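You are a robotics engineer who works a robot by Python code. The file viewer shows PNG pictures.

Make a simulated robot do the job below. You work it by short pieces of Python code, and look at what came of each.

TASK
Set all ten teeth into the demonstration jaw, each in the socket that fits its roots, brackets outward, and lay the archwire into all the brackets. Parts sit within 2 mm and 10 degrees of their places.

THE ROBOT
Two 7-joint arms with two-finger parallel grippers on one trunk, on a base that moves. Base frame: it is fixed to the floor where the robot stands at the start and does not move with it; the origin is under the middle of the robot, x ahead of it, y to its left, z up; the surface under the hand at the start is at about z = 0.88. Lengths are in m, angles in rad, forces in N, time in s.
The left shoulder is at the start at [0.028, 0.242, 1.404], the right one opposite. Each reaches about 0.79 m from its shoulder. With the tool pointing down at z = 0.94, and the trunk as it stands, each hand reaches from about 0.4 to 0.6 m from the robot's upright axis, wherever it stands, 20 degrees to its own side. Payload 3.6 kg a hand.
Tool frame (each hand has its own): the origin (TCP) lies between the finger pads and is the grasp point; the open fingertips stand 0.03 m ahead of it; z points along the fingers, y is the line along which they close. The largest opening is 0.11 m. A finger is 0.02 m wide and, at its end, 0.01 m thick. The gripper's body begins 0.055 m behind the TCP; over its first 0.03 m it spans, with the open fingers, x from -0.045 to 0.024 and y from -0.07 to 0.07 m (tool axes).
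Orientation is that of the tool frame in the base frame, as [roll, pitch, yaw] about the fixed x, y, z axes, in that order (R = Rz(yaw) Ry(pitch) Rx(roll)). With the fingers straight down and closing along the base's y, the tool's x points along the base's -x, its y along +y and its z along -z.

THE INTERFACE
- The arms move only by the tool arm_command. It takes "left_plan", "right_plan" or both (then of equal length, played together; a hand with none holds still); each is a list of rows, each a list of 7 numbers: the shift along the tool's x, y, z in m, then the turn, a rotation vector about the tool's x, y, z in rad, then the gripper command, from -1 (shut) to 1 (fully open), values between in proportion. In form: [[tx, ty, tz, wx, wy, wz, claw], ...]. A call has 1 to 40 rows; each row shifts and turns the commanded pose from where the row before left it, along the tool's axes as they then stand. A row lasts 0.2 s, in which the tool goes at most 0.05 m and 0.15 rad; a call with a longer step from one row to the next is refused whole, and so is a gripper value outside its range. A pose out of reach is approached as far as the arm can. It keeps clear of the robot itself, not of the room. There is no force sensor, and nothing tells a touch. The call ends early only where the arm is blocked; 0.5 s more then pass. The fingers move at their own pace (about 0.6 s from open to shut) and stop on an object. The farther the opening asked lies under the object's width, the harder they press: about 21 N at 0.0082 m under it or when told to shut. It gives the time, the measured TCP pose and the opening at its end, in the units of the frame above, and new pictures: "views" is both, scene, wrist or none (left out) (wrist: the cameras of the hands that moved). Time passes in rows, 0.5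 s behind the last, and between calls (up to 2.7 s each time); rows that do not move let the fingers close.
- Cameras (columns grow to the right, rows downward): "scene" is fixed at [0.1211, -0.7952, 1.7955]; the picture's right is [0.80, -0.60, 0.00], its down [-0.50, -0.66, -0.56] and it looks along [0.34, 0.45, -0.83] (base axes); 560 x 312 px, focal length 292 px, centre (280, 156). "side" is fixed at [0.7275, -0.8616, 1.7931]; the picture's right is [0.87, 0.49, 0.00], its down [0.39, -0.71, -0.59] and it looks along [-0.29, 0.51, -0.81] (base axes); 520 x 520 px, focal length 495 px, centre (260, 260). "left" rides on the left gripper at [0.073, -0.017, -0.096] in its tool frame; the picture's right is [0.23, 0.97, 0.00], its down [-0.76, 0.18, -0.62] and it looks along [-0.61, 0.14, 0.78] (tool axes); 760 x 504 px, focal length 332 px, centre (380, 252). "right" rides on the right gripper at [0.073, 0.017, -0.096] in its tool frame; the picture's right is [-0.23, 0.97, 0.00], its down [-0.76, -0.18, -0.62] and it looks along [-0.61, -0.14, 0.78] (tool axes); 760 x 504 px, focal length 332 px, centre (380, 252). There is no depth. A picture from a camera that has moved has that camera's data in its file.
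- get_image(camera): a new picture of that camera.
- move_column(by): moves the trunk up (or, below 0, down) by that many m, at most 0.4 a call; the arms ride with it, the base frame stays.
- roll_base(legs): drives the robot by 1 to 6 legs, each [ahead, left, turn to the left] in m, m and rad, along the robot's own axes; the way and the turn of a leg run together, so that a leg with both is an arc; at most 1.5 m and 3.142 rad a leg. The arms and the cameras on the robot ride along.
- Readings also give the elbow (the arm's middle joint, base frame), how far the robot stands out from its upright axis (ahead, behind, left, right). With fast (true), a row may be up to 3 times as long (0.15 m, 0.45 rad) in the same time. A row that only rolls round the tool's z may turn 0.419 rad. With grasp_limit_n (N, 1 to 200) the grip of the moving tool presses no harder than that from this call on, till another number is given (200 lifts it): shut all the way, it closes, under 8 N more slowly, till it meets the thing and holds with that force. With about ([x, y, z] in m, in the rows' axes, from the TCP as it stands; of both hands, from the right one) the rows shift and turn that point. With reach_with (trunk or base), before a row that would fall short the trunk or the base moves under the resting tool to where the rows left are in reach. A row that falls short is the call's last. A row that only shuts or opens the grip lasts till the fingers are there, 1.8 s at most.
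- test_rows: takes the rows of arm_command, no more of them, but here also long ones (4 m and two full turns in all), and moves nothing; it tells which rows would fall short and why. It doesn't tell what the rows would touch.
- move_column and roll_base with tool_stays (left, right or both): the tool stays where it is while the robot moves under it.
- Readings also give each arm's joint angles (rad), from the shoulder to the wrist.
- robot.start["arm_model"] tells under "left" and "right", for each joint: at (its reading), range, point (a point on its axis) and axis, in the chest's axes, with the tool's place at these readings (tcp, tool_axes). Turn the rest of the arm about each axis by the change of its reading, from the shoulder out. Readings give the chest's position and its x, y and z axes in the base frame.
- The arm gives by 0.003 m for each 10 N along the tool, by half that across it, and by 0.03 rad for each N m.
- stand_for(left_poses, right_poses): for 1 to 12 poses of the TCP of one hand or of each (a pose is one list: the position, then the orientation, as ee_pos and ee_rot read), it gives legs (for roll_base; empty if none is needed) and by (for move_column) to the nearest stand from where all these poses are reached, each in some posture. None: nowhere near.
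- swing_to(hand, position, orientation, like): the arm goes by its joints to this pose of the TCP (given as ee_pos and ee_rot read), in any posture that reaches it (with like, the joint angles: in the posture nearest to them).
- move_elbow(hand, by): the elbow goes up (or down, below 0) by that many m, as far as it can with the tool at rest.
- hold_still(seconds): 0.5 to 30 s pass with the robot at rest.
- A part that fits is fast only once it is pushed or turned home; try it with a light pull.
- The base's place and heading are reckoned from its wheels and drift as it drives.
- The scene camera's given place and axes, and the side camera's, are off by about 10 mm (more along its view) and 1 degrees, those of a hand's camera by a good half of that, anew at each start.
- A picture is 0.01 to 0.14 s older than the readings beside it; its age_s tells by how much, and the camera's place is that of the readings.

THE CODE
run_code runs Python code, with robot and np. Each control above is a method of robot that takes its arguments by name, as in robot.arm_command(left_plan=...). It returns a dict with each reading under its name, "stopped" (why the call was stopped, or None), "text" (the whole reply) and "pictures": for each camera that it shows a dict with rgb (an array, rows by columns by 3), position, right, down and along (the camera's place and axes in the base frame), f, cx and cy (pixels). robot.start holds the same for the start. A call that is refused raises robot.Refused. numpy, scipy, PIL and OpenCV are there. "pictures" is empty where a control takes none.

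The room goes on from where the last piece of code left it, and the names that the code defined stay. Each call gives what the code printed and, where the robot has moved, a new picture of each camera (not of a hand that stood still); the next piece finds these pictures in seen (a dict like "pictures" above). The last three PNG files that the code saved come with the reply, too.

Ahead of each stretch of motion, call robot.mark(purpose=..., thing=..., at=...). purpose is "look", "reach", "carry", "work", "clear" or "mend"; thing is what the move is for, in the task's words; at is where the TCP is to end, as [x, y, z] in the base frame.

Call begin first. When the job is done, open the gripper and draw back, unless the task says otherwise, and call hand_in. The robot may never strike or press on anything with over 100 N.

Request:
begin()

```text
The code runs in /workdir/runs/start0.
time_s: 0.0
left_ee_pos: [0.342, -0.0645, 1.1948]
left_ee_rot: [-3.141, 0.0, -3.139]
left_width: 0.1101
left_joint angles: [1.77, 0.012, -1.801, 1.705, -1.89, 1.58, -1.953]
left_elbow: [0.3355, 0.2197, 1.4523]
right_ee_pos: [0.3897, -0.4163, 1.1322]
right_ee_rot: [3.14, 0.001, 3.14]
right_width: 0.1102
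right_joint angles: [0.855, -0.276, 0.949, 1.848, 1.019, 2.768, 0.75]
right_elbow: [0.266, -0.1802, 1.2108]
trunk travel left (down, up): [-0.517, 0.246]
robot x, y, heading: [-0.0009, -0.0027, 0.001]
stands out: [0.448, 0.287, 0.3, 0.486]
chest position: [0.009, 0.0002, 1.4038]
chest axes: [[0.9997, 0.0, -0.023], [0.0, 1.0, 0.0001], [0.023, -0.0001, 0.9997]]
at 0 s; pictures: scene, right, left, side
```

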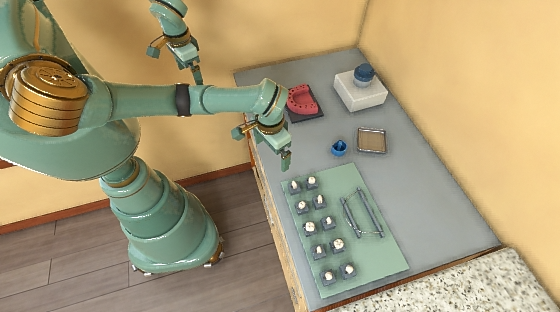

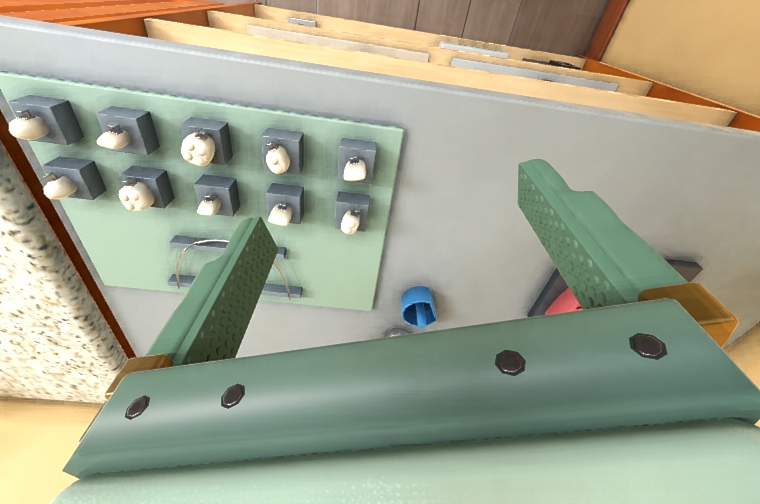

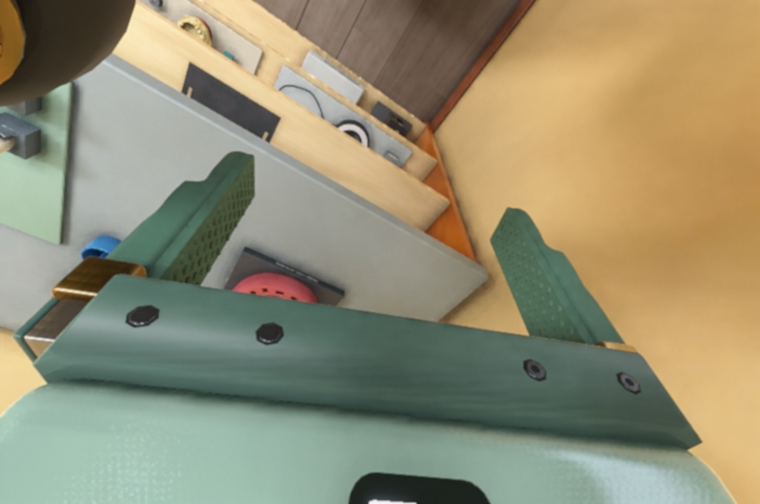

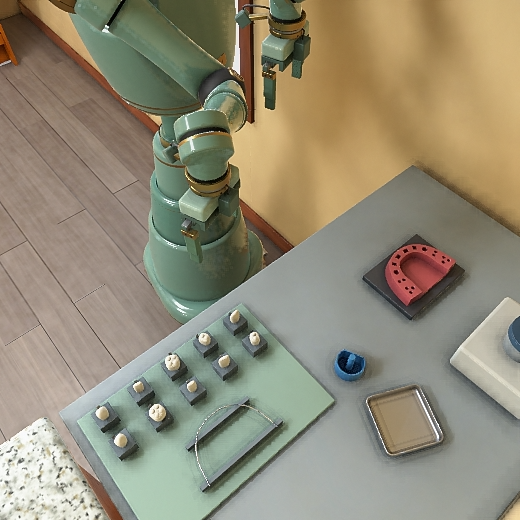

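```python
import numpy as np, cv2, json
from PIL import Image
S=robot.start
print(S.keys())
for k,v in S.items():
    if k not in('pictures','text'): print(k,v)
for c,p in S['pictures'].items():
    print(c,{k:(np.round(v,4).tolist() if k!='rgb' else v.shape) for k,v in p.items()})
def crop(p,x0,y0,x1,y1,s,name):
    im=p['rgb'] if isinstance(p,dict) else p
    a=cv2.resize(np.ascontiguousarray(im[y0:y1,x0:x1]),None,fx=s,fy=s,interpolation=cv2.INTER_CUBIC)
    Image.fromarray(a).save(name)
P0=S['pictures']
crop(P0['side'],350,220,480,330,8,'a.png')
crop(P0['side'],70,290,340,520,4,'b.png')
crop(P0['right'],0,70,420,320,3,'c.png')
```

```text
dict_keys(['stopped', 'text', 'time_s', 'left_ee_pos', 'left_ee_rot', 'left_width', 'left_joint angles', 'left_elbow', 'right_ee_pos', 'right_ee_rot', 'right_width', 'right_joint angles', 'right_elbow', 'trunk travel left (down, up)', 'robot x, y, heading', 'stands out', 'chest position', 'chest axes', 'pictures', 'arm_model'])
stopped None
time_s 0.0
left_ee_pos [0.342, -0.0645, 1.1948]
left_ee_rot [-3.141, 0.0, -3.139]
left_width 0.1101
left_joint angles [1.77, 0.012, -1.801, 1.705, -1.89, 1.58, -1.953]
left_elbow [0.3355, 0.2197, 1.4523]
right_ee_pos [0.3897, -0.4163, 1.1322]
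right_ee_rot [3.14, 0.001, 3.14]
right_width 0.1102
right_joint angles [0.855, -0.276, 0.949, 1.848, 1.019, 2.768, 0.75]
right_elbow [0.266, -0.1802, 1.2108]
trunk travel left (down, up) [-0.517, 0.246]
robot x, y, heading [-0.0009, -0.0027, 0.001]
stands out [0.448, 0.287, 0.3, 0.486]
chest position [0.009, 0.0002, 1.4038]
chest axes [[0.9997, 0.0, -0.023], [0.0, 1.0, 0.0001], [0.023, -0.0001, 0.9997]]
arm_model {'left': {'at': [1.76924, 0.01204, -1.80031, 1.70501, -1.88967, 1.58022, -1.95337], 'range': [[-1.15192, 2.96706], [-0.40143, 2.56563], [-2.56563, 2.56563], [0.03491, 2.51327], [-2.86234, 2.86234], [-2.86234, 2.86234], [-3.00197, 3.00197]], 'point': [[0.0194, 0.1738, 0.0002], [0.0194, 0.2419, 0.0002], [0.1111, 0.243, 0.0187], [0.3269, 0.2172, 0.0554], [0.3485, 0.1247, 0.0377], [0.3337, -0.0646, -0.0103], [0.335, -0.0646, -0.0653]], 'axis': [[0.0, -1.0, 0.0001], [-0.1976, 0.0001, 0.9803], [-0.9802, -0.012, -0.1976], [0.1897, 0.2274, -0.9551], [0.0753, 0.9666, 0.2451], [0.7911, 0.3244, 0.5185], [-0.0229, -0.0003, 0.9997]], 'slides': [False, False, False, False, False, False, False], 'tcp': [0.3381, -0.0645, -0.2003], 'tool_axes': [[-0.9997, -0.0016, -0.0229], [-0.0016, 1.0, 0.0002], [0.0229, 0.0003, -0.9997]]}, 'right': {'at': [0.85451, -0.27594, 0.94946, 1.84848, 1.01927, 2.76792, 0.75136], 'range': [[-1.15192, 2.96706], [-0.40143, 2.56563], [-2.56563, 2.56563], [0.03491, 2.51327], [-2.86234, 2.86234], [-2.86234, 2.86234], [-3.00197, 3.00197]], 'point': [[0.0194, -0.1735, 0.0003], [0.0194, -0.2415, 0.0003], [0.0873, -0.2161, -0.0588], [0.2619, -0.1794, -0.1882], [0.317, -0.2542, -0.1615], [0.3815, -0.4162, -0.0723], [0.3828, -0.4162, -0.1273]], 'axis': [[0.0, -1.0, 0.0001], [-0.6563, -0.0001, -0.7545], [0.726, 0.2723, -0.6315], [-0.414, -0.5602, -0.7175], [0.3292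, -0.827, 0.4558], [0.6027, -0.6328, -0.4861], [0.0236, 0.0, -0.9997]], 'slides': [False, False, False, False, False, False, False], 'tcp': [0.3859, -0.4162, -0.2622], 'tool_axes': [[-0.9997, 0.0, -0.0236], [0.0, 1.0, 0.0], [0.0236, 0.0, -0.9997]]}}
scene {'position': [0.1211, -0.7952, 1.7955], 'right': [0.8006, -0.5992, 0.0], 'down': [-0.4956, -0.6622, -0.562], 'along': [0.3368, 0.45, -0.8271], 'f': 291.7, 'cx': 280.0, 'cy': 156.0, 'age_s': 0.116, 'rgb': (312, 560, 3)}
right {'position': [0.3146, -0.399, 1.2287], 'right': [0.2265, 0.974, -0.0008], 'down': [0.7621, -0.1767, 0.6228], 'along': [0.6065, -0.1417, -0.7823], 'f': 331.6, 'cx': 380.0, 'cy': 252.0, 'age_s': 0.12, 'rgb': (504, 760, 3)}
left {'position': [0.2719, -0.0798, 1.29], 'right': [-0.2282, 0.9736, 0.0011], 'down': [0.762, 0.1779, 0.6227], 'along': [0.6061, 0.1429, -0.7824], 'f': 331.6, 'cx': 380.0, 'cy': 252.0, 'age_s': 0.113, 'rgb': (504, 760, 3)}
side {'position': [0.7275, -0.8616, 1.7931], 'right': [0.8732, 0.4873, 0.0], 'down': [0.3948, -0.7075, -0.5862], 'along': [-0.2856, 0.5119, -0.8102], 'f': 495.0, 'cx': 260.0, 'cy': 260.0, 'age_s': 0.129, 'rgb': (520, 520, 3)}
at 0 s; pictures: a.png, b.png, c.png
```

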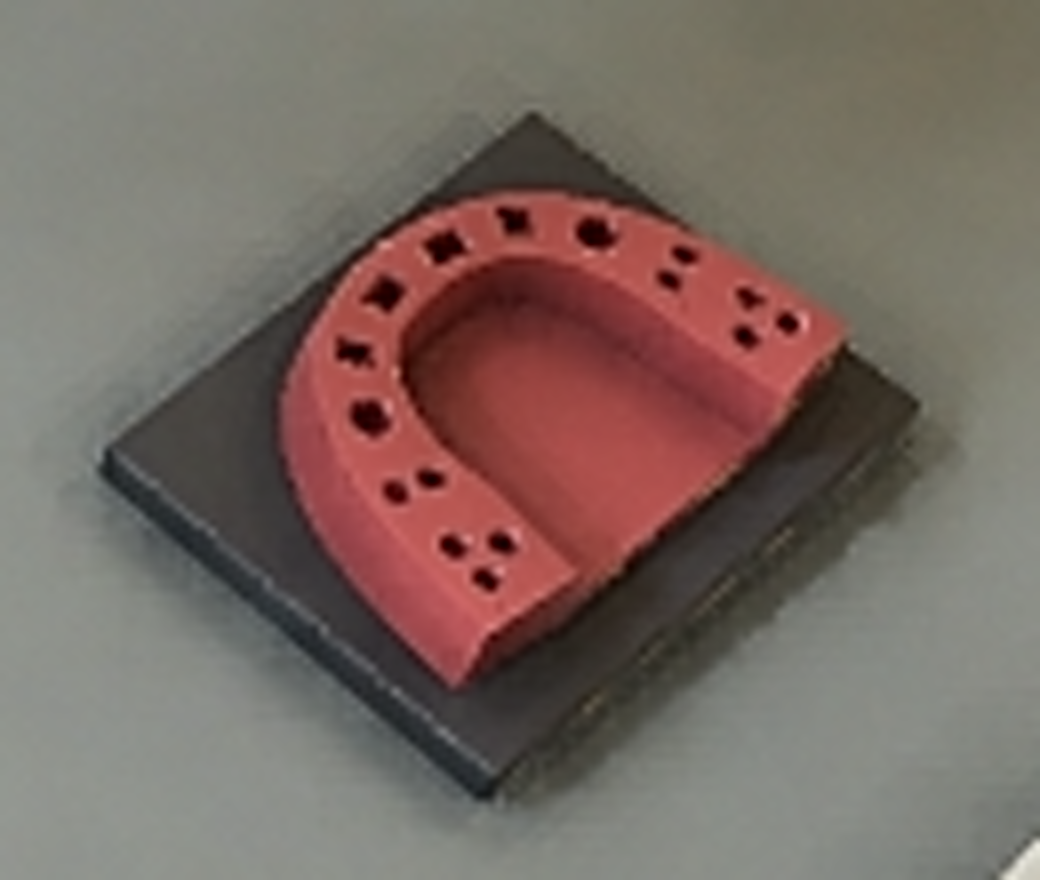

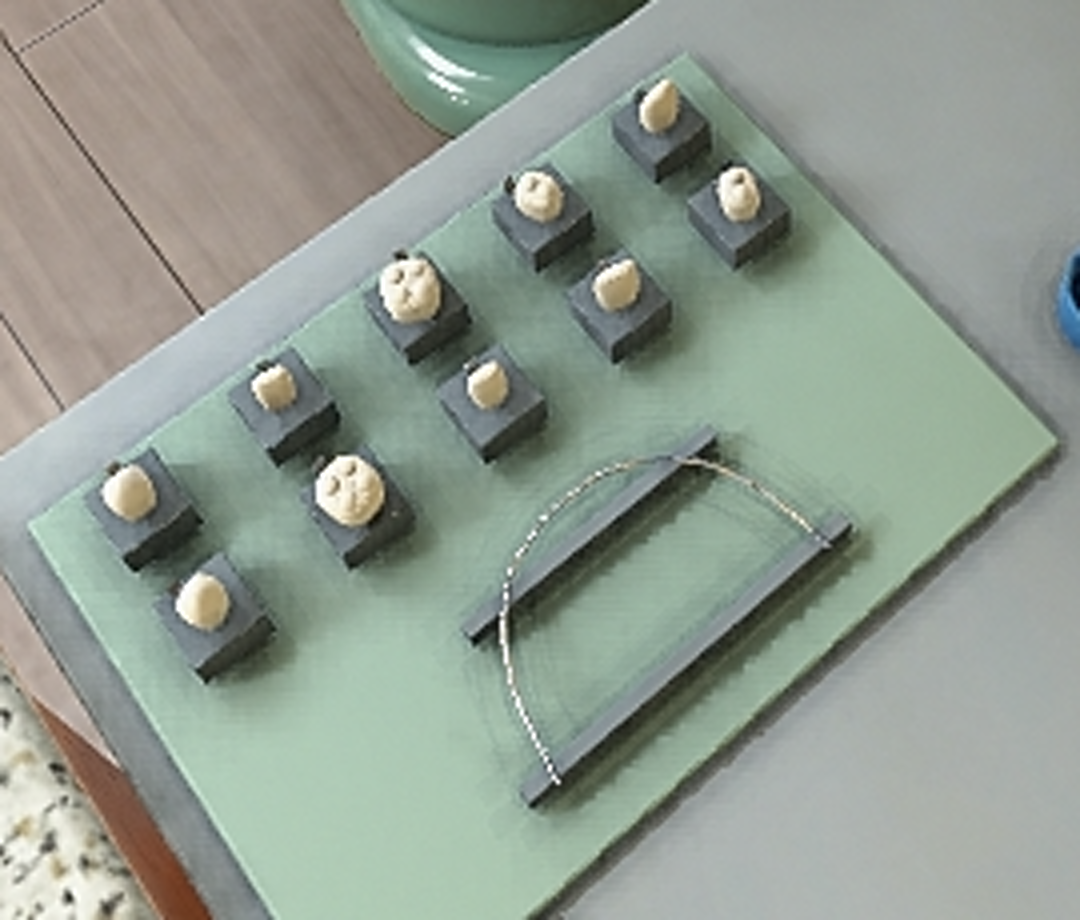

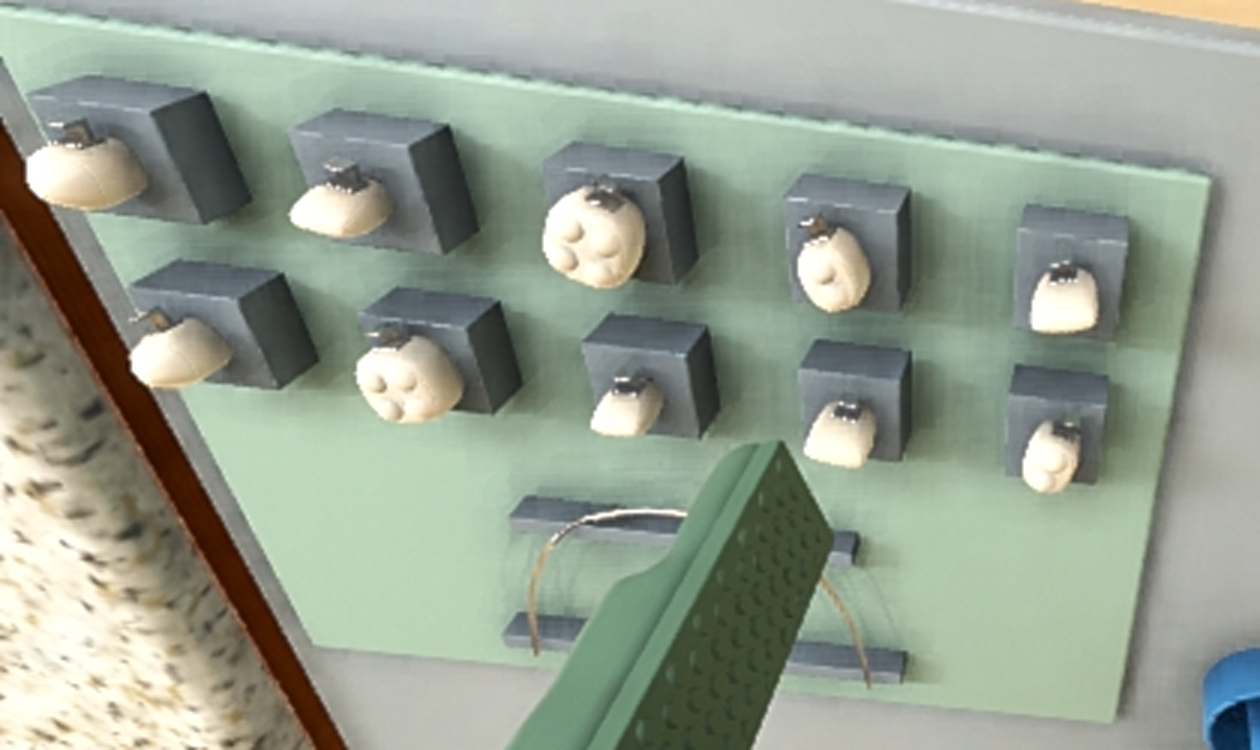

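```python
from scipy.spatial.transform import Rotation as Rot
np.set_printoptions(precision=4,suppress=True,linewidth=160)
def ray(p,u,v):
    d=np.array(p['along'])+np.array(p['right'])*(u-p['cx'])/p['f']+np.array(p['down'])*(v-p['cy'])/p['f']
    return np.array(p['position'],float),d/np.linalg.norm(d)
def onz(p,u,v,z):
    o,d=ray(p,u,v); return o+d*(z-o[2])/d[2]
def proj(p,X):
    X=np.asarray(X,float)-np.array(p['position'])
    z=X@np.array(p['along'])
    return np.stack([p['cx']+p['f']*(X@np.array(p['right']))/z,p['cy']+p['f']*(X@np.array(p['down']))/z],-1)
def tri(obs):
    A=np.zeros((3,3));b=np.zeros(3);rs=[]
    for p,u,v in obs:
        o,d=ray(p,u,v);M=np.eye(3)-np.outer(d,d);A+=M;b+=M@o;rs.append((o,M))
    X=np.linalg.solve(A,b)
    return X,[round(float(np.linalg.norm(M@(X-o))),4) for o,M in rs]
sd,rt,sc=P0['side'],P0['right'],P0['scene']
ts=[(660,105),(538,195),(410,288),(275,385),(130,492),(740,193),(617,283),(488,383),(350,490),(203,600)]
tr=[(1064,302),(833,270),(594,238),(340,210),(86,172),(1051,457),(840,437),(626,410),(408,378),(181,353)]
for a,b in zip(ts,tr):
    print(tri([(sd,70+a[0]/4,290+a[1]/4),(rt,b[0]/3,70+b[1]/3)]))
print('mat',tri([(sd,70+688/4,290+53/4),(rt,1212/3,70+176/3)]),tri([(sd,70+1058/4,290+442/4),(rt,1115/3,70+720/3)]))
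for a in [(485,579),(453,546),(502,541),(395,492),(431,478),(370,417),(353,352),(383,293),(445,245),(514,220),(597,233),(684,254),(669,279),(748,297),(788,323),(745,335)]:
    print(a,onz(sd,350+a[0]/8,220+a[1]/8,0.92))
print('wire',tri([(sd,70+557/4,290+782/4),(rt,536/3,70+655/3)]),tri([(sd,70+830/4,290+547/4),(rt,869/3,70+688/3)]))
crop(sc,270,60,420,310,4,'a.png')
crop(P0['left'],200,220,380,320,5,'b.png')
```

```text
(array([ 0.4454, -0.4565,  0.9225]), [0.0013, 0.0013])
(array([ 0.4187, -0.5273,  0.9197]), [0.0016, 0.0016])
(array([ 0.3919, -0.5978,  0.9184]), [0.0014, 0.0014])
(array([ 0.3658, -0.6684,  0.9205]), [0.0009, 0.0009])
(array([ 0.3384, -0.7392,  0.9172]), [0.0009, 0.0009])
(array([ 0.5041, -0.4784,  0.9205]), [0.0015, 0.0015])
(array([ 0.4772, -0.5493,  0.9231]), [0.0012, 0.0012])
(array([ 0.4507, -0.6199,  0.921 ]), [0.0009, 0.0009])
(array([ 0.4233, -0.6906,  0.9171]), [0.0007, 0.0007])
(array([ 0.3967, -0.7606,  0.9175]), [0.001, 0.001])
mat (array([ 0.4294, -0.4025,  0.8819]), [0.002, 0.002]) (array([ 0.6893, -0.5016,  0.8835]), [0.0021, 0.0021])
(485, 579) [ 0.7336 -0.2299  0.92  ]
(453, 546) [ 0.7229 -0.2242  0.92  ]
(502, 541) [ 0.7336 -0.2165  0.92  ]
(395, 492) [ 0.7039 -0.2155  0.92  ]
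(431, 478) [ 0.7107 -0.2067  0.92  ]
(370, 417) [ 0.6898 -0.1959  0.92  ]
(353, 352) [ 0.6784 -0.1778  0.92  ]
(383, 293) [ 0.6787 -0.155   0.92  ]
(445, 245) [ 0.688 -0.131  0.92 ]
(514, 220) [ 0.7017 -0.1134  0.92  ]
(597, 233) [ 0.7233 -0.1066  0.92  ]
(684, 254) [ 0.7465 -0.1019  0.92  ]
(669, 279) [ 0.7455 -0.1123  0.92  ]
(748, 297) [ 0.7663 -0.1077  0.92  ]
(788, 323) [ 0.7784 -0.111   0.92  ]
(745, 335) [ 0.7693 -0.1206  0.92  ]
wire (array([ 0.567 , -0.7451,  0.9014]), [0.0014, 0.0014]) (array([ 0.6209, -0.6034,  0.9026]), [0.0015, 0.0015])
at 0 s; pictures: a.png, b.png
```

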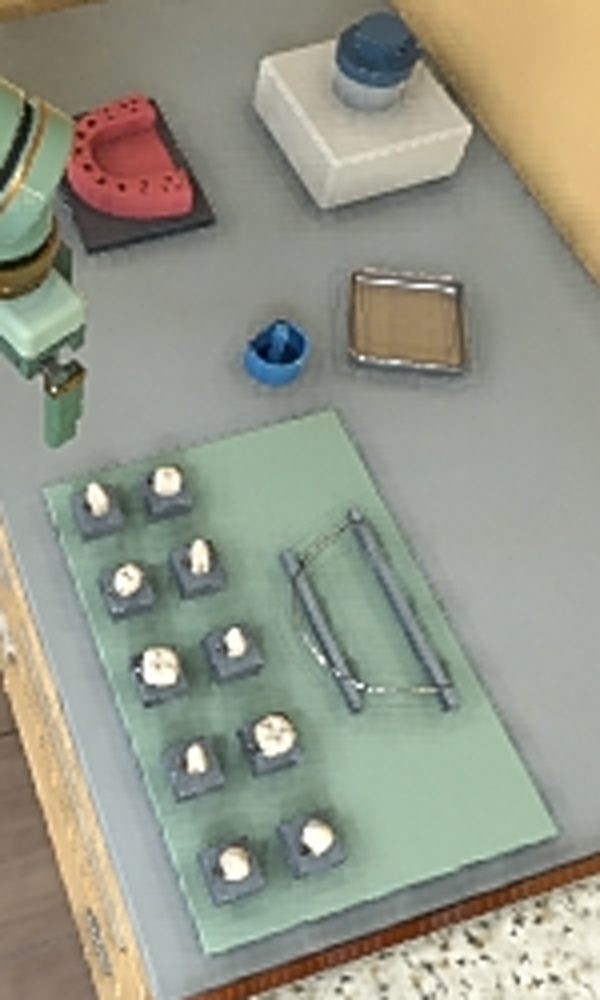

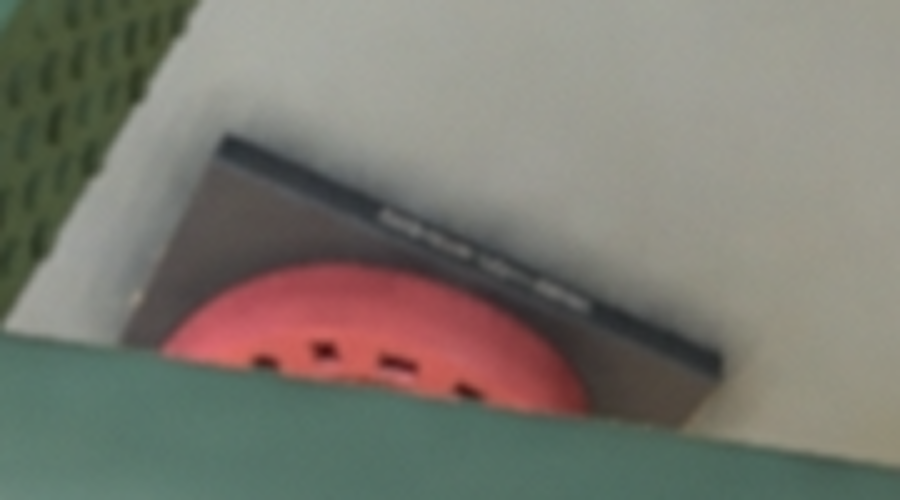

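```python
th=np.radians(-20.8)
U=np.array([np.cos(th),np.sin(th),0]);V=np.array([-np.sin(th),np.cos(th),0])
def uv(X): X=np.asarray(X); return np.stack([X@U,X@V,X[...,2]],-1)
def xyz(u,v,z): return U*u+V*v+np.array([0,0,z])
T0=np.array([tri([(sd,70+a[0]/4,290+a[1]/4),(rt,b[0]/3,70+b[1]/3)])[0] for a,b in zip(ts,tr)])
print(uv(T0))
for a in [(557,782),(520,700),(503,630),(520,550),(575,493),(660,459),(750,483),(830,547)]:
    print(uv(onz(sd,70+a[0]/4,290+a[1]/4,0.902)))
print('table edge',uv(onz(sd,60,412,0.88)),uv(onz(sd,413,166,0.88)))
print('plate',[uv(onz(sd,350+a[0]/8,220+a[1]/8,0.888)) for a in [(103,455),(533,112),(920,400),(487,783)]])
print('plate tri',tri([(sd,350+103/8,220+455/8),(P0['left'],200+222/5,220+158/5)]),tri([(sd,350+533/8,220+112/8),(P0['left'],200+718/5,220+378/5)]))
print('socket tri',tri([(sd,350+383/8,220+293/8),(P0['left'],200+398/5,220+361/5)]),tri([(sd,350+383/8,220+293/8),(P0['left'],200+326/5,220+350/5)]))
def pose(X,psi): return [float(X[0]),float(X[1]),float(X[2]),np.pi,0.0,float(np.radians(psi))]
ps=[pose(xyz(0.579,-0.571,0.94),69),pose(xyz(0.641,-0.571,0.94),249),pose(xyz(0.641,-0.571,1.02),249),pose(xyz(0.579,-0.27,0.94),69),pose(xyz(0.70,-0.42,0.93),249),
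    pose(xyz(0.765,0.165,0.95),174),pose(xyz(0.765,0.165,1.02),174),pose(xyz(0.765,0.05,0.95),144),pose(xyz(0.69,0.11,0.95),249),pose(xyz(0.69,0.11,0.95),69)]
r=robot.stand_for(right_poses=ps);print(r)
```

```text
[[ 0.5785 -0.2686  0.9225]
 [ 0.5786 -0.3443  0.9197]
 [ 0.5786 -0.4197  0.9184]
 [ 0.5793 -0.495   0.9205]
 [ 0.5789 -0.5709  0.9172]
 [ 0.6411 -0.2682  0.9205]
 [ 0.6412 -0.3441  0.9231]
 [ 0.6414 -0.4195  0.921 ]
 [ 0.641  -0.4953  0.9171]
 [ 0.641  -0.5702  0.9175]]
[ 0.794  -0.4965  0.902 ]
[ 0.7577 -0.4892  0.902 ]
[ 0.7294 -0.4778  0.902 ]
[ 0.7061 -0.4517  0.902 ]
[ 0.7014 -0.4175  0.902 ]
[ 0.7138 -0.3782  0.902 ]
[ 0.7489 -0.3538  0.902 ]
[ 0.7941 -0.3449  0.902 ]
table edge [ 0.5082 -0.6322  0.88  ] [0.5056 0.3841 0.88  ]
plate [array([0.6656, 0.0181, 0.888 ]), array([0.6634, 0.2039, 0.888 ]), array([0.799 , 0.2056, 0.888 ]), array([0.8005, 0.0189, 0.888 ])]
plate tri (array([ 0.6303, -0.2138,  0.8843]), [0.0033, 0.0033]) (array([ 0.6924, -0.0453,  0.8877]), [0.0005, 0.0005])
socket tri (array([ 0.6788, -0.1495,  0.9142]), [0.0008, 0.0008]) (array([ 0.6754, -0.1656,  0.925 ]), [0.0064, 0.0064])
{'stopped': None, 'text': 'legs: [[0.225, -0.075, 0.0], [0.0, 0.0, 0.262]]\nby: -0.1', 'legs': [[0.225, -0.075, 0.0], [0.0, 0.0, 0.262]], 'by': -0.1, 'pictures': {}}
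at 0 s; pictures: scene, side
```

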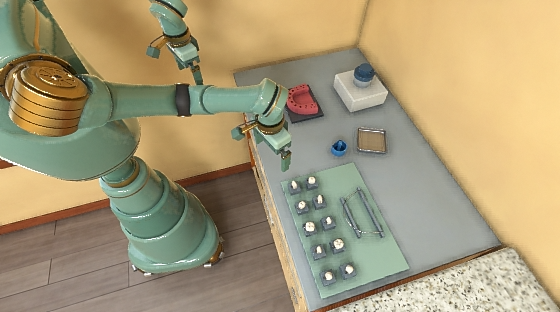

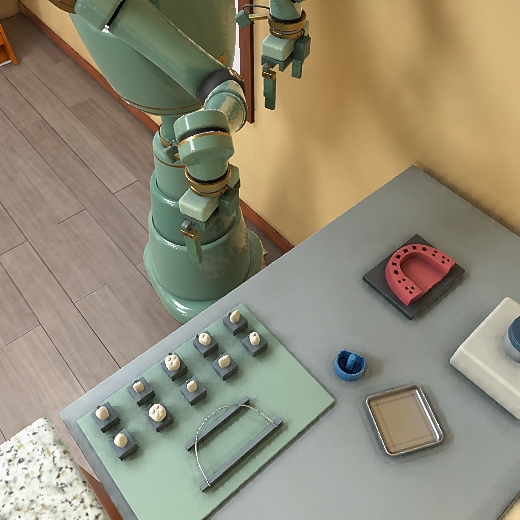

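```python
def overlay(p,pts_list,x0,y0,x1,y1,s,name,cols=None):
    a=cv2.resize(np.ascontiguousarray(p['rgb'][y0:y1,x0:x1]),None,fx=s,fy=s,interpolation=cv2.INTER_CUBIC)
    cols=cols or [(255,0,0),(0,0,255),(255,255,0),(0,255,255),(255,0,255)]
    for i,pts in enumerate(pts_list):
        for q in proj(p,np.array(pts)):
            cv2.circle(a,(int((q[0]-x0+.5)*s),int((q[1]-y0+.5)*s)),2,cols[i%len(cols)],-1)
    Image.fromarray(a).save(name)
ang=np.linspace(0,2*np.pi,73)
circ=lambda r,z:np.stack([r*np.cos(ang),r*np.sin(ang),z+0*ang],1)
overlay(sd,[circ(.25,0.05),circ(.3,0.05),circ(.2,0.05)],110,150,310,350,4,'a.png')
overlay(sc,[circ(.25,0.05),circ(.3,0.05),circ(.2,0.05)],70,130,320,312,4,'b.png')
crop(P0['left'],100,0,520,300,2.5,'c.png')
```

```text
at 0 s; pictures: a.png, b.png, c.png
```

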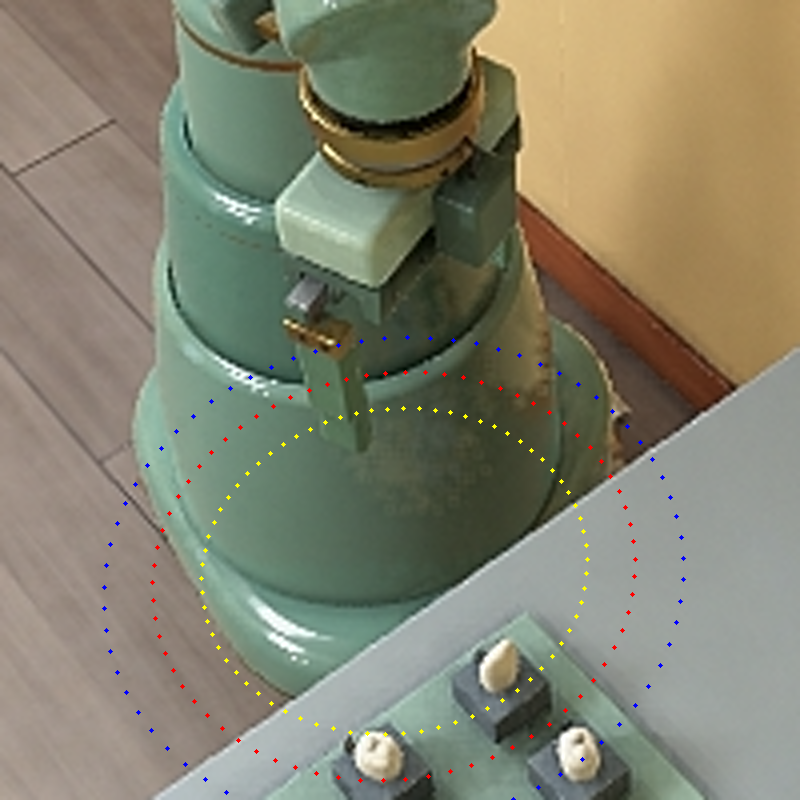

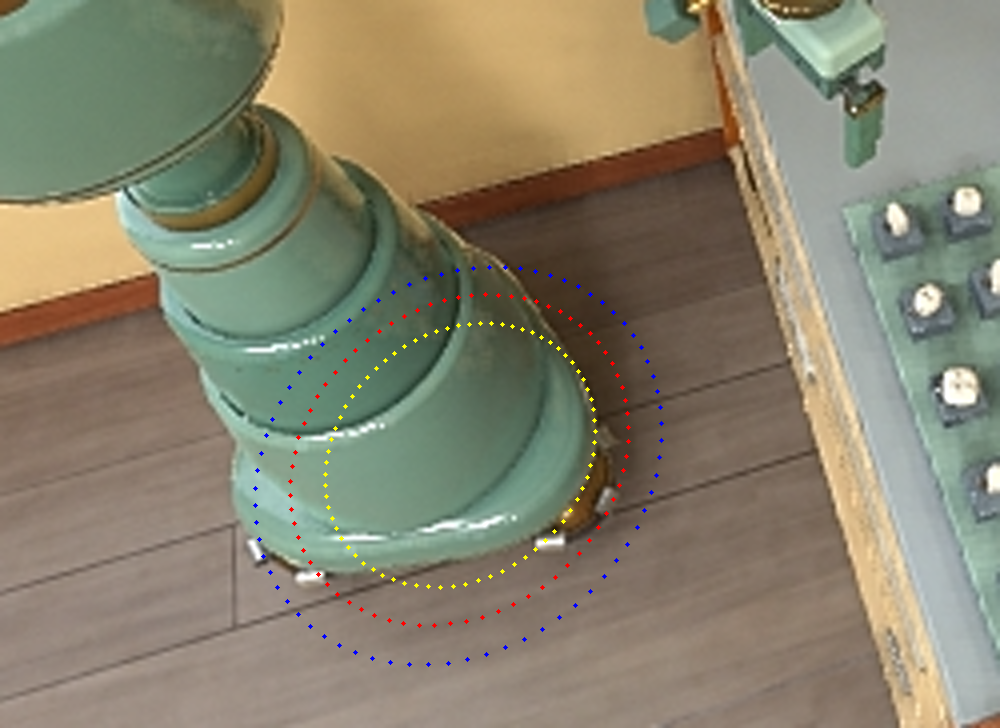

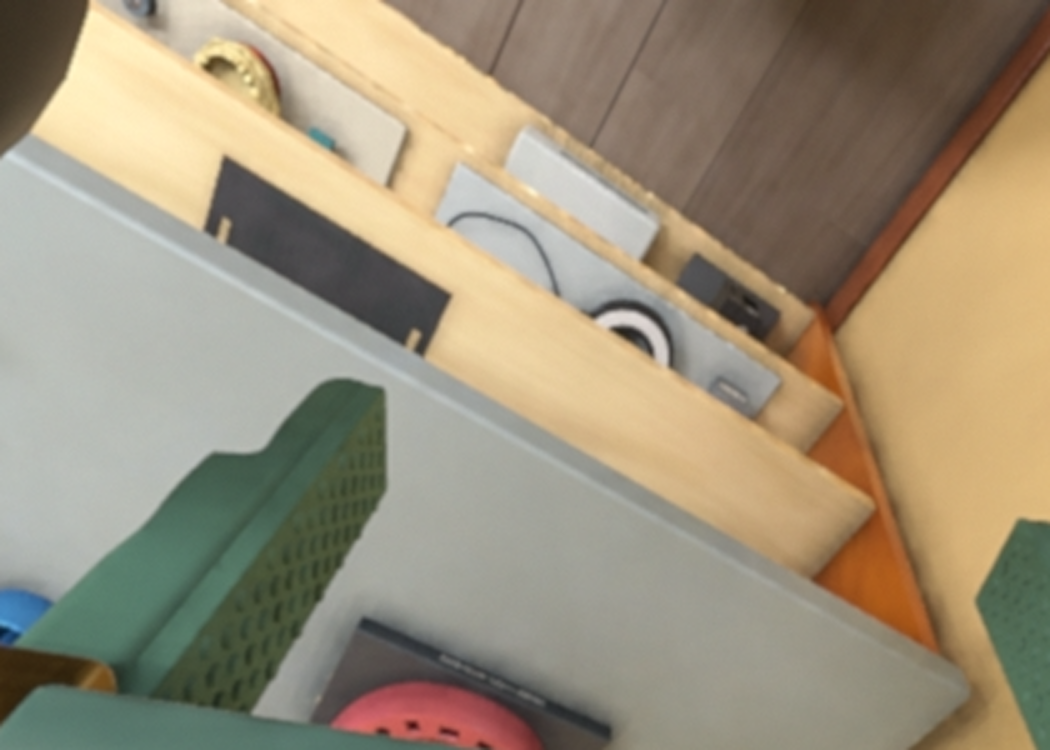

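```python
def Rm(rot): return Rot.from_euler('xyz',rot).as_matrix()
Rr=Rm(S['right_ee_rot']);pr=np.array(S['right_ee_pos'])
print('cam in tool',Rr.T@(np.array(rt['position'])-pr),[Rr.T@np.array(rt[k]) for k in('right','down','along')])
pts=[pr+Rr@np.array([x,y,z]) for x in(-.01,.01) for y in(-.055,.055) for z in(0.03,0.02,0.01,0,-.01,-.02,-.03)]
overlay(rt,[pts],150,200,310,380,5,'a.png')
overlay(rt,[pts],490,140,690,320,5,'b.png')
AM=S['arm_model']
def fk(side,q):
    m=AM[side];R=np.eye(3);t=np.zeros(3);pts=[];axs=[]
    for i in range(7):
        a=np.array(m['axis'][i]);a=a/np.linalg.norm(a);p=np.array(m['point'][i])
        pts.append(R@p+t);axs.append(R@a)
        Ri=Rot.from_rotvec(a*(q[i]-m['at'][i])).as_matrix()
        t=R@(p-Ri@p)+t;R=R@Ri
    return R@np.array(m['tcp'])+t,R@np.array(m['tool_axes']).T,np.array(pts),np.array(axs)
print(fk('right',S['right_joint angles'])[:2])
print(fk('right',np.zeros(7)))
print(fk('left',np.zeros(7)))
```

```text
cam in tool [ 0.075   0.0173 -0.0965] [array([-0.2249,  0.9744,  0.0026]), array([-0.763 , -0.1745, -0.6223]), array([-0.6059, -0.142 ,  0.7827])]
(array([ 0.3861, -0.4161, -0.262 ]), array([[-0.9997, -0.0019,  0.0238],
       [-0.0019,  1.    , -0.0001],
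       [-0.0238, -0.0002, -0.9997]]))
(array([ 0.0196, -0.2417, -0.7897]), array([[-1.    , -0.0001,  0.0003],
       [-0.0001,  1.    , -0.0002],
       [-0.0003, -0.0002, -1.    ]]), array([[ 0.0194, -0.1735,  0.0003],
       [ 0.0194, -0.2415,  0.0003],
       [ 0.0194, -0.2416, -0.0932],
       [ 0.0486, -0.2416, -0.3117],
       [ 0.0195, -0.2416, -0.4039],
       [ 0.0196, -0.2417, -0.5997],
       [ 0.0196, -0.2417, -0.6547]]), array([[ 0.    , -1.    ,  0.0001],
       [-1.    , -0.    , -0.0004],
       [ 0.0004, -0.0002, -1.    ],
       [ 0.    , -1.    ,  0.0002],
       [ 0.0003, -0.0002, -1.    ],
       [ 0.0002, -0.866 , -0.5   ],
       [ 0.0003, -0.0002, -1.    ]]))
(array([ 0.0198,  0.2418, -0.7899]), array([[-1.    , -0.0001,  0.0006],
       [-0.0001,  1.    , -0.0003],
       [-0.0006, -0.0003, -1.    ]]), array([[ 0.0194,  0.1738,  0.0002],
       [ 0.0194,  0.2419,  0.0002],
       [ 0.0195,  0.2419, -0.0934],
       [ 0.0488,  0.2418, -0.3118],
       [ 0.0197,  0.2418, -0.404 ],
       [ 0.0197,  0.2418, -0.5998],
       [ 0.0197,  0.2418, -0.6548]]), array([[ 0.    , -1.    ,  0.0001],
       [ 1.    ,  0.    ,  0.0005],
       [-0.0005,  0.0002,  1.    ],
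       [-0.    , -1.    ,  0.0002],
       [-0.0005,  0.0002,  1.    ],
       [-0.0002, -0.8658,  0.5004],
       [-0.0006,  0.0003,  1.    ]]))
at 0 s; pictures: a.png, b.png
```

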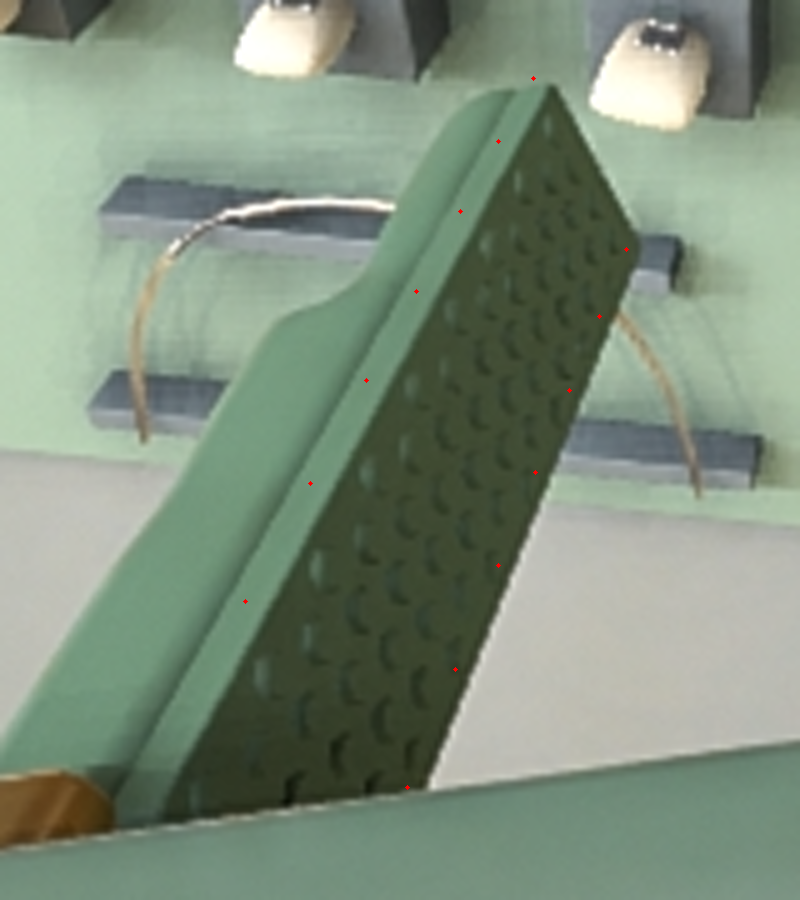

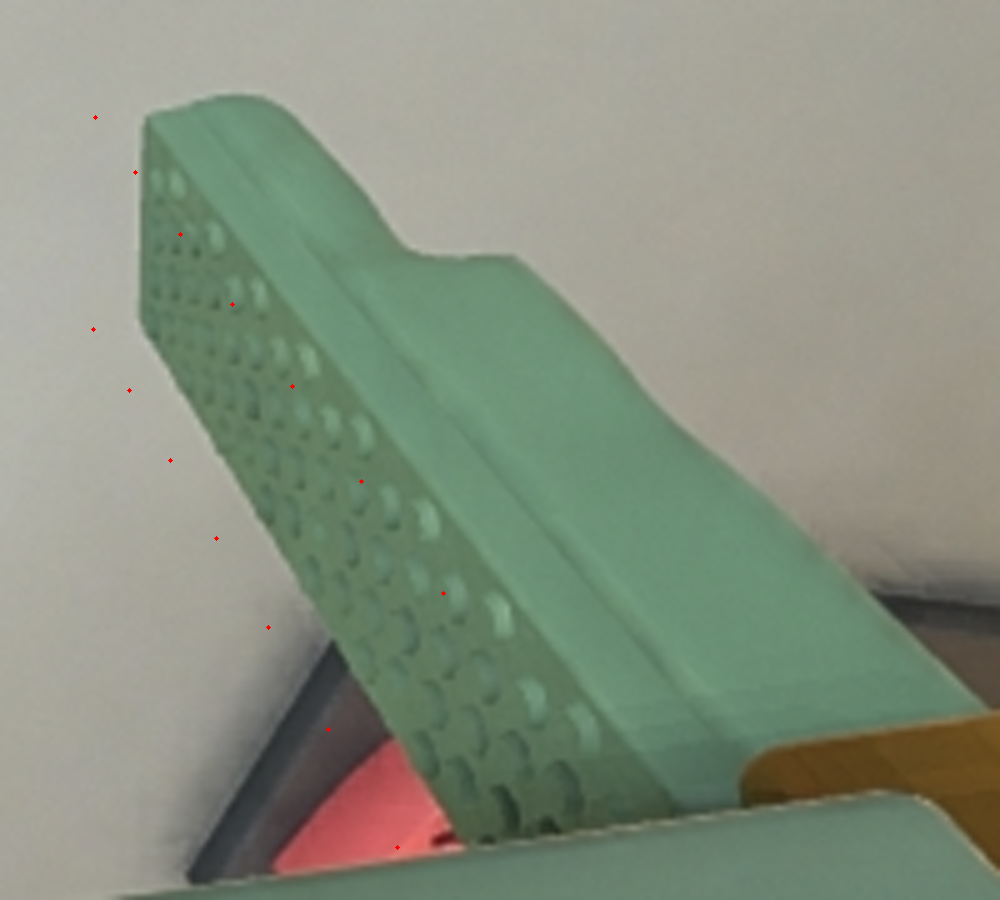

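```python
from scipy.optimize import least_squares
def Rz(a): return Rot.from_euler('z',a).as_matrix()
def Rdown(psi_deg): return Rot.from_euler('xyz',[np.pi,0,np.radians(psi_deg)]).as_matrix()
def ik(side,p,R,q0,w=0.02,mid=0.0):
    rg=np.array(AM[side]['range']);q0=np.clip(q0,rg[:,0]+1e-3,rg[:,1]-1e-3)
    def f(q):
        t,Rq,_,_=fk(side,q)
        return np.r_[(t-p)*10,Rot.from_matrix(Rq@R.T).as_rotvec()*2,w*(q-q0)]
    s=least_squares(f,q0,bounds=(rg[:,0],rg[:,1]))
    t,Rq,_,_=fk(side,s.x)
    return s.x,np.linalg.norm(t-p),np.linalg.norm(Rot.from_matrix(Rq@R.T).as_rotvec())
def chest(bu,bv,hdeg,dz):
    Rb=Rz(np.radians(hdeg));b=xyz(bu,bv,0)
    return b+Rb@np.array([0.009,0,1.4038+dz]),Rb@Rot.from_euler('y',0.023).as_matrix()
tg={'T0':(0.579,-0.269,0.94),'T4':(0.579,-0.571,0.94),'T9':(0.641,-0.571,0.94),'wire':(0.70,-0.42,0.93),'LM':(0.765,0.17,0.95),'RM':(0.765,0.05,0.95),'F':(0.69,0.11,0.95)}
for st in [(0.21,0.05,0,-0.15),(0.21,0.04,5,-0.15),(0.22,0.03,10,-0.15)]:
    c,Rc=chest(*st);print('stand',st,'shoulder',uv(c+Rc@np.array([0.0194,-0.2415,0])),'L',uv(c+Rc@np.array([0.0194,0.2415,0])))
    for k,t in tg.items():
        p=Rc.T@(xyz(*t)-c);q,e,er=ik('right',p,Rc.T@Rdown(180),np.array([0.8,0.5,0.9,1.2,0.5,2.2,0.3]),w=0.01)
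        print('  ',k,q.round(2),round(e,4),round(er,3),'d',round(np.linalg.norm(p+[0,0,0.19]-np.array([0.0194,-0.2415,0])),3))
```

```text
stand (0.21, 0.05, 0, -0.15) shoulder [ 0.3223 -0.1657  1.2534] L [0.1508 0.2858 1.2534]
   T0 [ 0.68 -0.34  1.24  2.28  1.1   2.76  0.33] 0.0 0.0 d 0.306
   T4 [0.83 0.58 1.65 1.41 1.45 2.26 0.4 ] 0.0 0.0 d 0.496
   T9 [0.92 0.62 1.57 1.19 1.5  2.13 0.65] 0.0 0.0 d 0.531
   wire [0.83 0.21 1.3  1.52 1.47 2.4  0.74] 0.0 0.0 d 0.477
   LM [ 0.95 -0.4   0.21  0.89  1.92  2.25  2.43] 0.0 0.0 d 0.571
   RM [ 0.78 -0.4   0.42  1.35  1.54  2.51  1.85] 0.0 0.0 d 0.51
   F [ 0.57 -0.4   0.04  1.53  1.43  2.86  1.82] 0.0022 0.009 d 0.477
stand (0.21, 0.04, 5, -0.15) shoulder [ 0.3407 -0.1651  1.2534] L [0.1305 0.2698 1.2534]
   T0 [ 0.7  -0.31  1.36  2.34  1.11  2.75  0.28] 0.0 0.0 d 0.29
   T4 [0.79 0.64 1.76 1.46 1.43 2.26 0.33] 0.0 0.0 d 0.487
   T9 [0.86 0.67 1.67 1.26 1.48 2.16 0.58] 0.0 0.0 d 0.521
   wire [0.79 0.25 1.38 1.6  1.44 2.45 0.65] 0.0 0.0 d 0.462
   LM [ 0.91 -0.4   0.31  1.02  1.78  2.31  2.34] 0.0 0.0 d 0.557
   RM [ 0.77 -0.4   0.5   1.44  1.46  2.53  1.78] 0.0 0.0 d 0.493
   F [ 0.55 -0.4   0.11  1.61  1.38  2.86  1.8 ] 0.0044 0.02 d 0.463
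stand (0.22, 0.03, 10, -0.15) shoulder [ 0.368  -0.1629  1.2534] L [0.1207 0.252  1.2534]
   T0 [ 0.74 -0.28  1.51  2.42  1.14  2.73  0.21] 0.0 0.0 d 0.269
   T4 [0.75 0.71 1.9  1.52 1.4  2.24 0.24] 0.0 0.0 d 0.475
   T9 [0.8  0.73 1.8  1.34 1.45 2.18 0.47] 0.0 0.0 d 0.506
   wire [0.75 0.29 1.49 1.7  1.39 2.51 0.53] 0.0 0.0 d 0.442
   LM [ 0.84 -0.4   0.36  1.19  1.66  2.41  2.24] 0.0 0.0 d 0.535
   RM [ 0.66 -0.29  0.39  1.58  1.33  2.86  1.59] 0.0 0.0 d 0.469
   F [ 0.49 -0.4   0.16  1.72  1.34  2.86  1.79] 0.0085 0.042 d 0.441
at 0 s; pictures: none, as the robot has not moved
```

```python
def ikm(side,p,R,q0,wm=0.03):
    rg=np.array(AM[side]['range']);q0=np.clip(q0,rg[:,0]+1e-3,rg[:,1]-1e-3);mid=rg.mean(1);h=(rg[:,1]-rg[:,0])/2
    def f(q):
        t,Rq,_,_=fk(side,q)
        return np.r_[(t-p)*10,Rot.from_matrix(Rq@R.T).as_rotvec()*2,wm*((q-mid)/h)[:6]**3]
    s=least_squares(f,q0,bounds=(rg[:,0],rg[:,1]))
    t,Rq,pts,_=fk(side,s.x)
    return s.x,np.linalg.norm(t-p),np.linalg.norm(Rot.from_matrix(Rq@R.T).as_rotvec()),pts
for st in [(0.21,0.045,0,-0.12)]:
  c,Rc=chest(*st)
  for seed in ([1.3,0.5,-1.3,1.3,-1.9,1.9,-1.9],[1.3,0.5,-1.3,1.3,-0.5,-1.9,-0.3]):
    print('seed',seed)
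    for k,t in tg.items():
        p=Rc.T@(xyz(*t)-c);q,e,er,pts=ikm('right',p,Rc.T@Rdown(180),np.array(seed))
        print('  ',k,q.round(2),round(e,4),round(er,3),'elbow',uv(c+Rc@pts[3]).round(2))
```

```text
seed [1.3, 0.5, -1.3, 1.3, -1.9, 1.9, -1.9]
   T0 [-0.08  1.75 -0.64  2.24 -2.21  1.04 -2.68] 0.0 0.0 elbow [ 0.46 -0.45  1.32]
   T4 [-0.31  2.02 -1.13  1.72 -1.57  0.08 -3.  ] 0.0228 0.273 elbow [ 0.47 -0.43  1.38]
   T9 [-0.44  1.99 -0.9   1.61 -1.57  0.2  -3.  ] 0.0276 0.328 elbow [ 0.49 -0.42  1.37]
   wire [-0.68  2.01 -0.35  1.69 -1.57  0.53 -3.  ] 0.0147 0.172 elbow [ 0.52 -0.4   1.36]
   LM [ 1.41  0.08 -1.79  0.78 -1.98  1.52 -2.87] 0.0 0.0 elbow [ 0.61 -0.06  1.22]
   RM [ 1.45  0.51 -1.81  1.29 -2.03  1.47 -2.76] 0.0 0.0 elbow [ 0.63 -0.19  1.24]
   F [ 1.47  0.4  -1.86  1.47 -2.08  1.46 -2.46] 0.0 0.0 elbow [ 0.63 -0.16  1.24]
seed [1.3, 0.5, -1.3, 1.3, -0.5, -1.9, -0.3]
   T0 [ 0.69 -0.4   1.33  2.24  0.15 -2.46 -0.64] 0.0001 0.0 elbow [ 0.47 -0.01  1.05]
   T4 [-0.51  0.81  1.01  1.38  1.61 -2.13 -0.07] 0.0 0.0 elbow [ 0.33 -0.43  1.11]
   T9 [-0.36  0.99  0.77  1.16  1.61 -1.98 -0.1 ] 0.0 0.0 elbow [ 0.38 -0.44  1.13]
   wire [-0.32  1.19  0.25  1.49  1.74 -1.72  0.35] 0.0 0.0 elbow [ 0.42 -0.45  1.17]
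   LM [ 1.22  0.07 -1.27  0.78  1.68 -1.8   1.23] 0.0 0.0 elbow [ 0.6  -0.06  1.18]
   RM [ 1.17  0.5  -1.33  1.29  1.77 -1.81  1.32] 0.0 0.0 elbow [ 0.61 -0.19  1.17]
   F [ 1.19  0.42 -1.44  1.47  1.78 -1.81  1.6 ] 0.0 0.0 elbow [ 0.61 -0.17  1.17]
at 0 s; pictures: none, as the robot has not moved
```

```python
lf=P0['left']
print('baseboard floor (left cam)',uv(onz(lf,100+1050/2.5,3/2.5,0)),uv(onz(lf,100+822/2.5,308/2.5,0)))
print('table corner (left cam)',uv(onz(lf,100+970/2.5,690/2.5,0.88)),uv(onz(lf,100+10/2.5,155/2.5,0.88)))
print('bottom shelf (left cam)',uv(onz(lf,100+812/2.5,308/2.5,0.03)),uv(onz(lf,100+390/2.5,0,0.03)))
print('baseboard floor (scene)',uv(onz(sc,70+0/4,130+345/4,0)),uv(onz(sc,70+725/4,130+158/4,0)))
print('table corner scene',uv(onz(sc,233,72,0.88)),uv(onz(sc,358,48,0.88)),uv(onz(sc,500,247,0.88)))
print('wheels',onz(sc,70+612/4,130+495/4,0.04),onz(sc,70+550/4,130+545/4,0.04),onz(sc,70+310/4,130+580/4,0.04),onz(sc,70+255/4,130+553/4,0.04))
print('blue cup',uv(tri([(sd,350,362),(sc,339,147),(rt,419,305)])[0]))
print('white box',uv(tri([(sd,450,360),(sc,270+326/4,60+172/4)])[0]),uv(tri([(sd,508,297),(sc,270+260/4,60+60/4)])[0]))
print('granite',uv(onz(sd,47,418,0.9)),uv(onz(sd,0,440,0.9)),uv(onz(sd,110,510,0.9)))
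```

```text
baseboard floor (left cam) [0.0651 0.4013 0.    ] [0.5111 0.4013 0.    ]
table corner (left cam) [0.4943 0.3838 0.88  ] [ 0.5016 -0.1908  0.88  ]
bottom shelf (left cam) [0.514  0.3801 0.03  ] [ 0.5148 -0.2722  0.03  ]
baseboard floor (scene) [-0.7163  0.3936 -0.    ] [0.5003 0.4165 0.    ]
table corner scene [0.4862 0.4193 0.88  ] [1.1299 0.4249 0.88  ] [ 1.1343 -0.6235  0.88  ]
wheels [ 0.1458 -0.1984  0.04  ] [ 0.0375 -0.2064  0.04  ] [-0.2595 -0.044   0.04  ] [-0.3085  0.0387  0.04  ]
blue cup [ 0.7878 -0.1511  0.9017]
white box [0.9075 0.0018 0.9358] [0.9029 0.1873 0.9407]
granite [ 0.5136 -0.6534  0.9   ] [ 0.4964 -0.7343  0.9   ] [ 0.7193 -0.6425  0.9   ]
at 0 s; pictures: none, as the robot has not moved
```

```python
STAND=(0.215,0.02,6,-0.10)
c1,Rc1=chest(*STAND); c0,Rc0=chest(0,0,0,0)
def armpts(side,q,c,Rc):
    t,R,pts,_=fk(side,q)
    sy=1 if side=='right' else -1
    loc=[[0,0.065,0.03],[0,-0.065,0.03],[0.024,0.07,-0.06],[0.024,-0.07,-0.06],[-0.045,0.07,-0.06],[-0.045,-0.07,-0.06],[0.09,0.017*sy,-0.096],[-0.09,0,-0.1]]
    G=np.array([t+R@np.array(l) for l in loc])
    return (c+pts[[3,5]]@Rc.T),c+G@Rc.T,c+Rc@t,Rc@R
def colr(z): return np.interp(z,[0,0.25,0.6,0.9,1.05,1.15,1.4],[0.27,0.21,0.155,0.11,0.09,0.14,0.17])
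def report(side,q,c,Rc,b):
    EW,G,t,R=armpts(side,q,c,Rc)
    r=np.linalg.norm((G-b)[:,:2],axis=1)-colr(G[:,2]-(c[2]-1.4038)*np.clip(G[:,2],0,1))
    print(np.round(q,2),'elb',uv(EW[0]).round(2),'wr',uv(EW[1]).round(2),'tcp',uv(t).round(2),'z',R[:,2].round(2),'maxu',uv(G)[:,0].max().round(2),'maxv',uv(G)[:,1].max().round(2),'col',r.min().round(2))
b1=xyz(STAND[0],STAND[1],0)
for q in ([-0.3,0.05,-0.5,1.5,-2.7,0.8,-1.95],[-0.3,0.05,-0.3,1.4,-2.7,1.2,-1.95],[-0.3,0.0,-0.2,1.4,-2.7,1.0,-1.2],[-0.3,0.0,-0.3,1.3,-2.7,0.4,-1.2],[0.0,0.1,0,0.15,-1.89,0.0,-1.2],[-0.2,0.0,-0.2,1.7,-2.7,1.2,-1.2],[-0.3,0.0,-0.25,1.7,-2.7,1.2,-1.95]):
    report('left',np.array(q),c1,Rc1,b1)
print('right swing')
qs=np.array(S['right_joint angles'])
for psi in (249,):
  for tgt in [(0.60,-0.42,1.06),(0.62,-0.30,1.08)]:
    p=Rc1.T@(xyz(*tgt)-c1)
    for seed in ([0.0,0.8,0.3,1.7,1.7,-1.9,-1.0],[0.8,0.3,1.5,1.9,0.5,-2.2,-1.5]):
        q,e,er,pts=ikm('right',p,Rc1.T@Rdown(psi),np.array(seed));print(tgt,q.round(2),round(e,4),uv(c1+Rc1@pts[3]).round(2))
        for s in np.linspace(0,1,7): print('     ',uv(armpts('right',qs+(q-qs)*s,c1,Rc1)[2]).round(2),end='')
        print()
```

```text
[-0.3   0.05 -0.5   1.5  -2.7   0.8  -1.95] elb [0.06 0.22 1.  ] wr [0.32 0.2  0.87] tcp [0.42 0.1  0.73] z [ 0.32 -0.63 -0.71] maxu 0.49 maxv 0.23 col 0.02
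[-0.3   0.05 -0.3   1.4  -2.7   1.2  -1.95] elb [0.06 0.22 1.  ] wr [0.3  0.25 0.84] tcp [0.35 0.14 0.69] z [ 0.04 -0.65 -0.76] maxu 0.42 maxv 0.26 col -0.02
[-0.3  0.  -0.2  1.4 -2.7  1.  -1.2] elb [0.07 0.21 1.  ] wr [0.3  0.27 0.84] tcp [0.39 0.18 0.69] z [ 0.26 -0.57 -0.78] maxu 0.43 maxv 0.28 col 0.04
[-0.3  0.  -0.3  1.3 -2.7  0.4 -1.2] elb [0.07 0.21 1.  ] wr [0.29 0.23 0.82] tcp [0.42 0.21 0.68] z [ 0.57 -0.35 -0.74] maxu 0.46 maxv 0.3 col 0.05
[ 0.    0.1   0.    0.15 -1.89  0.   -1.2 ] elb [0.14 0.29 0.99] wr [0.13 0.32 0.7 ] tcp [0.14 0.34 0.52] z [ 0.12  0.11 -0.99] maxu 0.21 maxv 0.41 col 0.09
[-0.2  0.  -0.2  1.7 -2.7  1.2 -1.2] elb [0.1  0.22 0.99] wr [0.37 0.3  0.94] tcp [0.49 0.21 0.82] z [ 0.41 -0.66 -0.63] maxu 0.53 maxv 0.3 col 0.13
[-0.3   0.   -0.25  1.7  -2.7   1.2  -1.95] elb [0.07 0.21 1.  ] wr [0.34 0.27 0.92] tcp [0.44 0.16 0.79] z [ 0.31 -0.7  -0.65] maxu 0.51 maxv 0.28 col 0.08
right swing
(0.6, -0.42, 1.06) [-0.89  0.8   1.17  2.1   2.13 -2.39 -0.4 ] 0.0 [ 0.32 -0.47  1.17]
      [ 0.75 -0.18  1.03]      [ 0.68 -0.4   1.04]      [ 0.68 -0.53  1.16]      [ 0.74 -0.5   1.26]      [ 0.77 -0.39  1.23]      [ 0.71 -0.34  1.11]      [ 0.6  -0.42  1.06]
(0.6, -0.42, 1.06) [ 1.68  0.26  1.79  2.1  -1.06 -1.57 -2.99] 0.0 [ 0.66 -0.15  1.32]
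      [ 0.75 -0.18  1.03]      [ 0.67 -0.35  1.12]      [ 0.61 -0.44  1.26]      [ 0.62 -0.51  1.35]      [ 0.67 -0.57  1.3 ]      [ 0.67 -0.55  1.16]      [ 0.6  -0.42  1.06]
(0.62, -0.3, 1.08) [-0.8   1.05  0.94  2.31  2.21 -2.33  0.06] 0.0001 [ 0.4  -0.47  1.2 ]
      [ 0.75 -0.18  1.03]      [ 0.69 -0.41  1.07]      [ 0.69 -0.52  1.23]      [ 0.75 -0.44  1.35]      [ 0.77 -0.28  1.31]      [ 0.71 -0.22  1.16]      [ 0.62 -0.3   1.08]
(0.62, -0.3, 1.08) [ 1.99 -0.09  1.98  2.31 -1.3  -1.23 -2.88] 0.0 [ 0.61 -0.05  1.41]
      [ 0.75 -0.18  1.03]      [ 0.66 -0.32  1.12]      [ 0.59 -0.4   1.24]      [ 0.59 -0.46  1.32]      [ 0.65 -0.5   1.29]      [ 0.68 -0.45  1.16]      [ 0.62 -0.3   1.08]
at 0 s; pictures: none, as the robot has not moved
```

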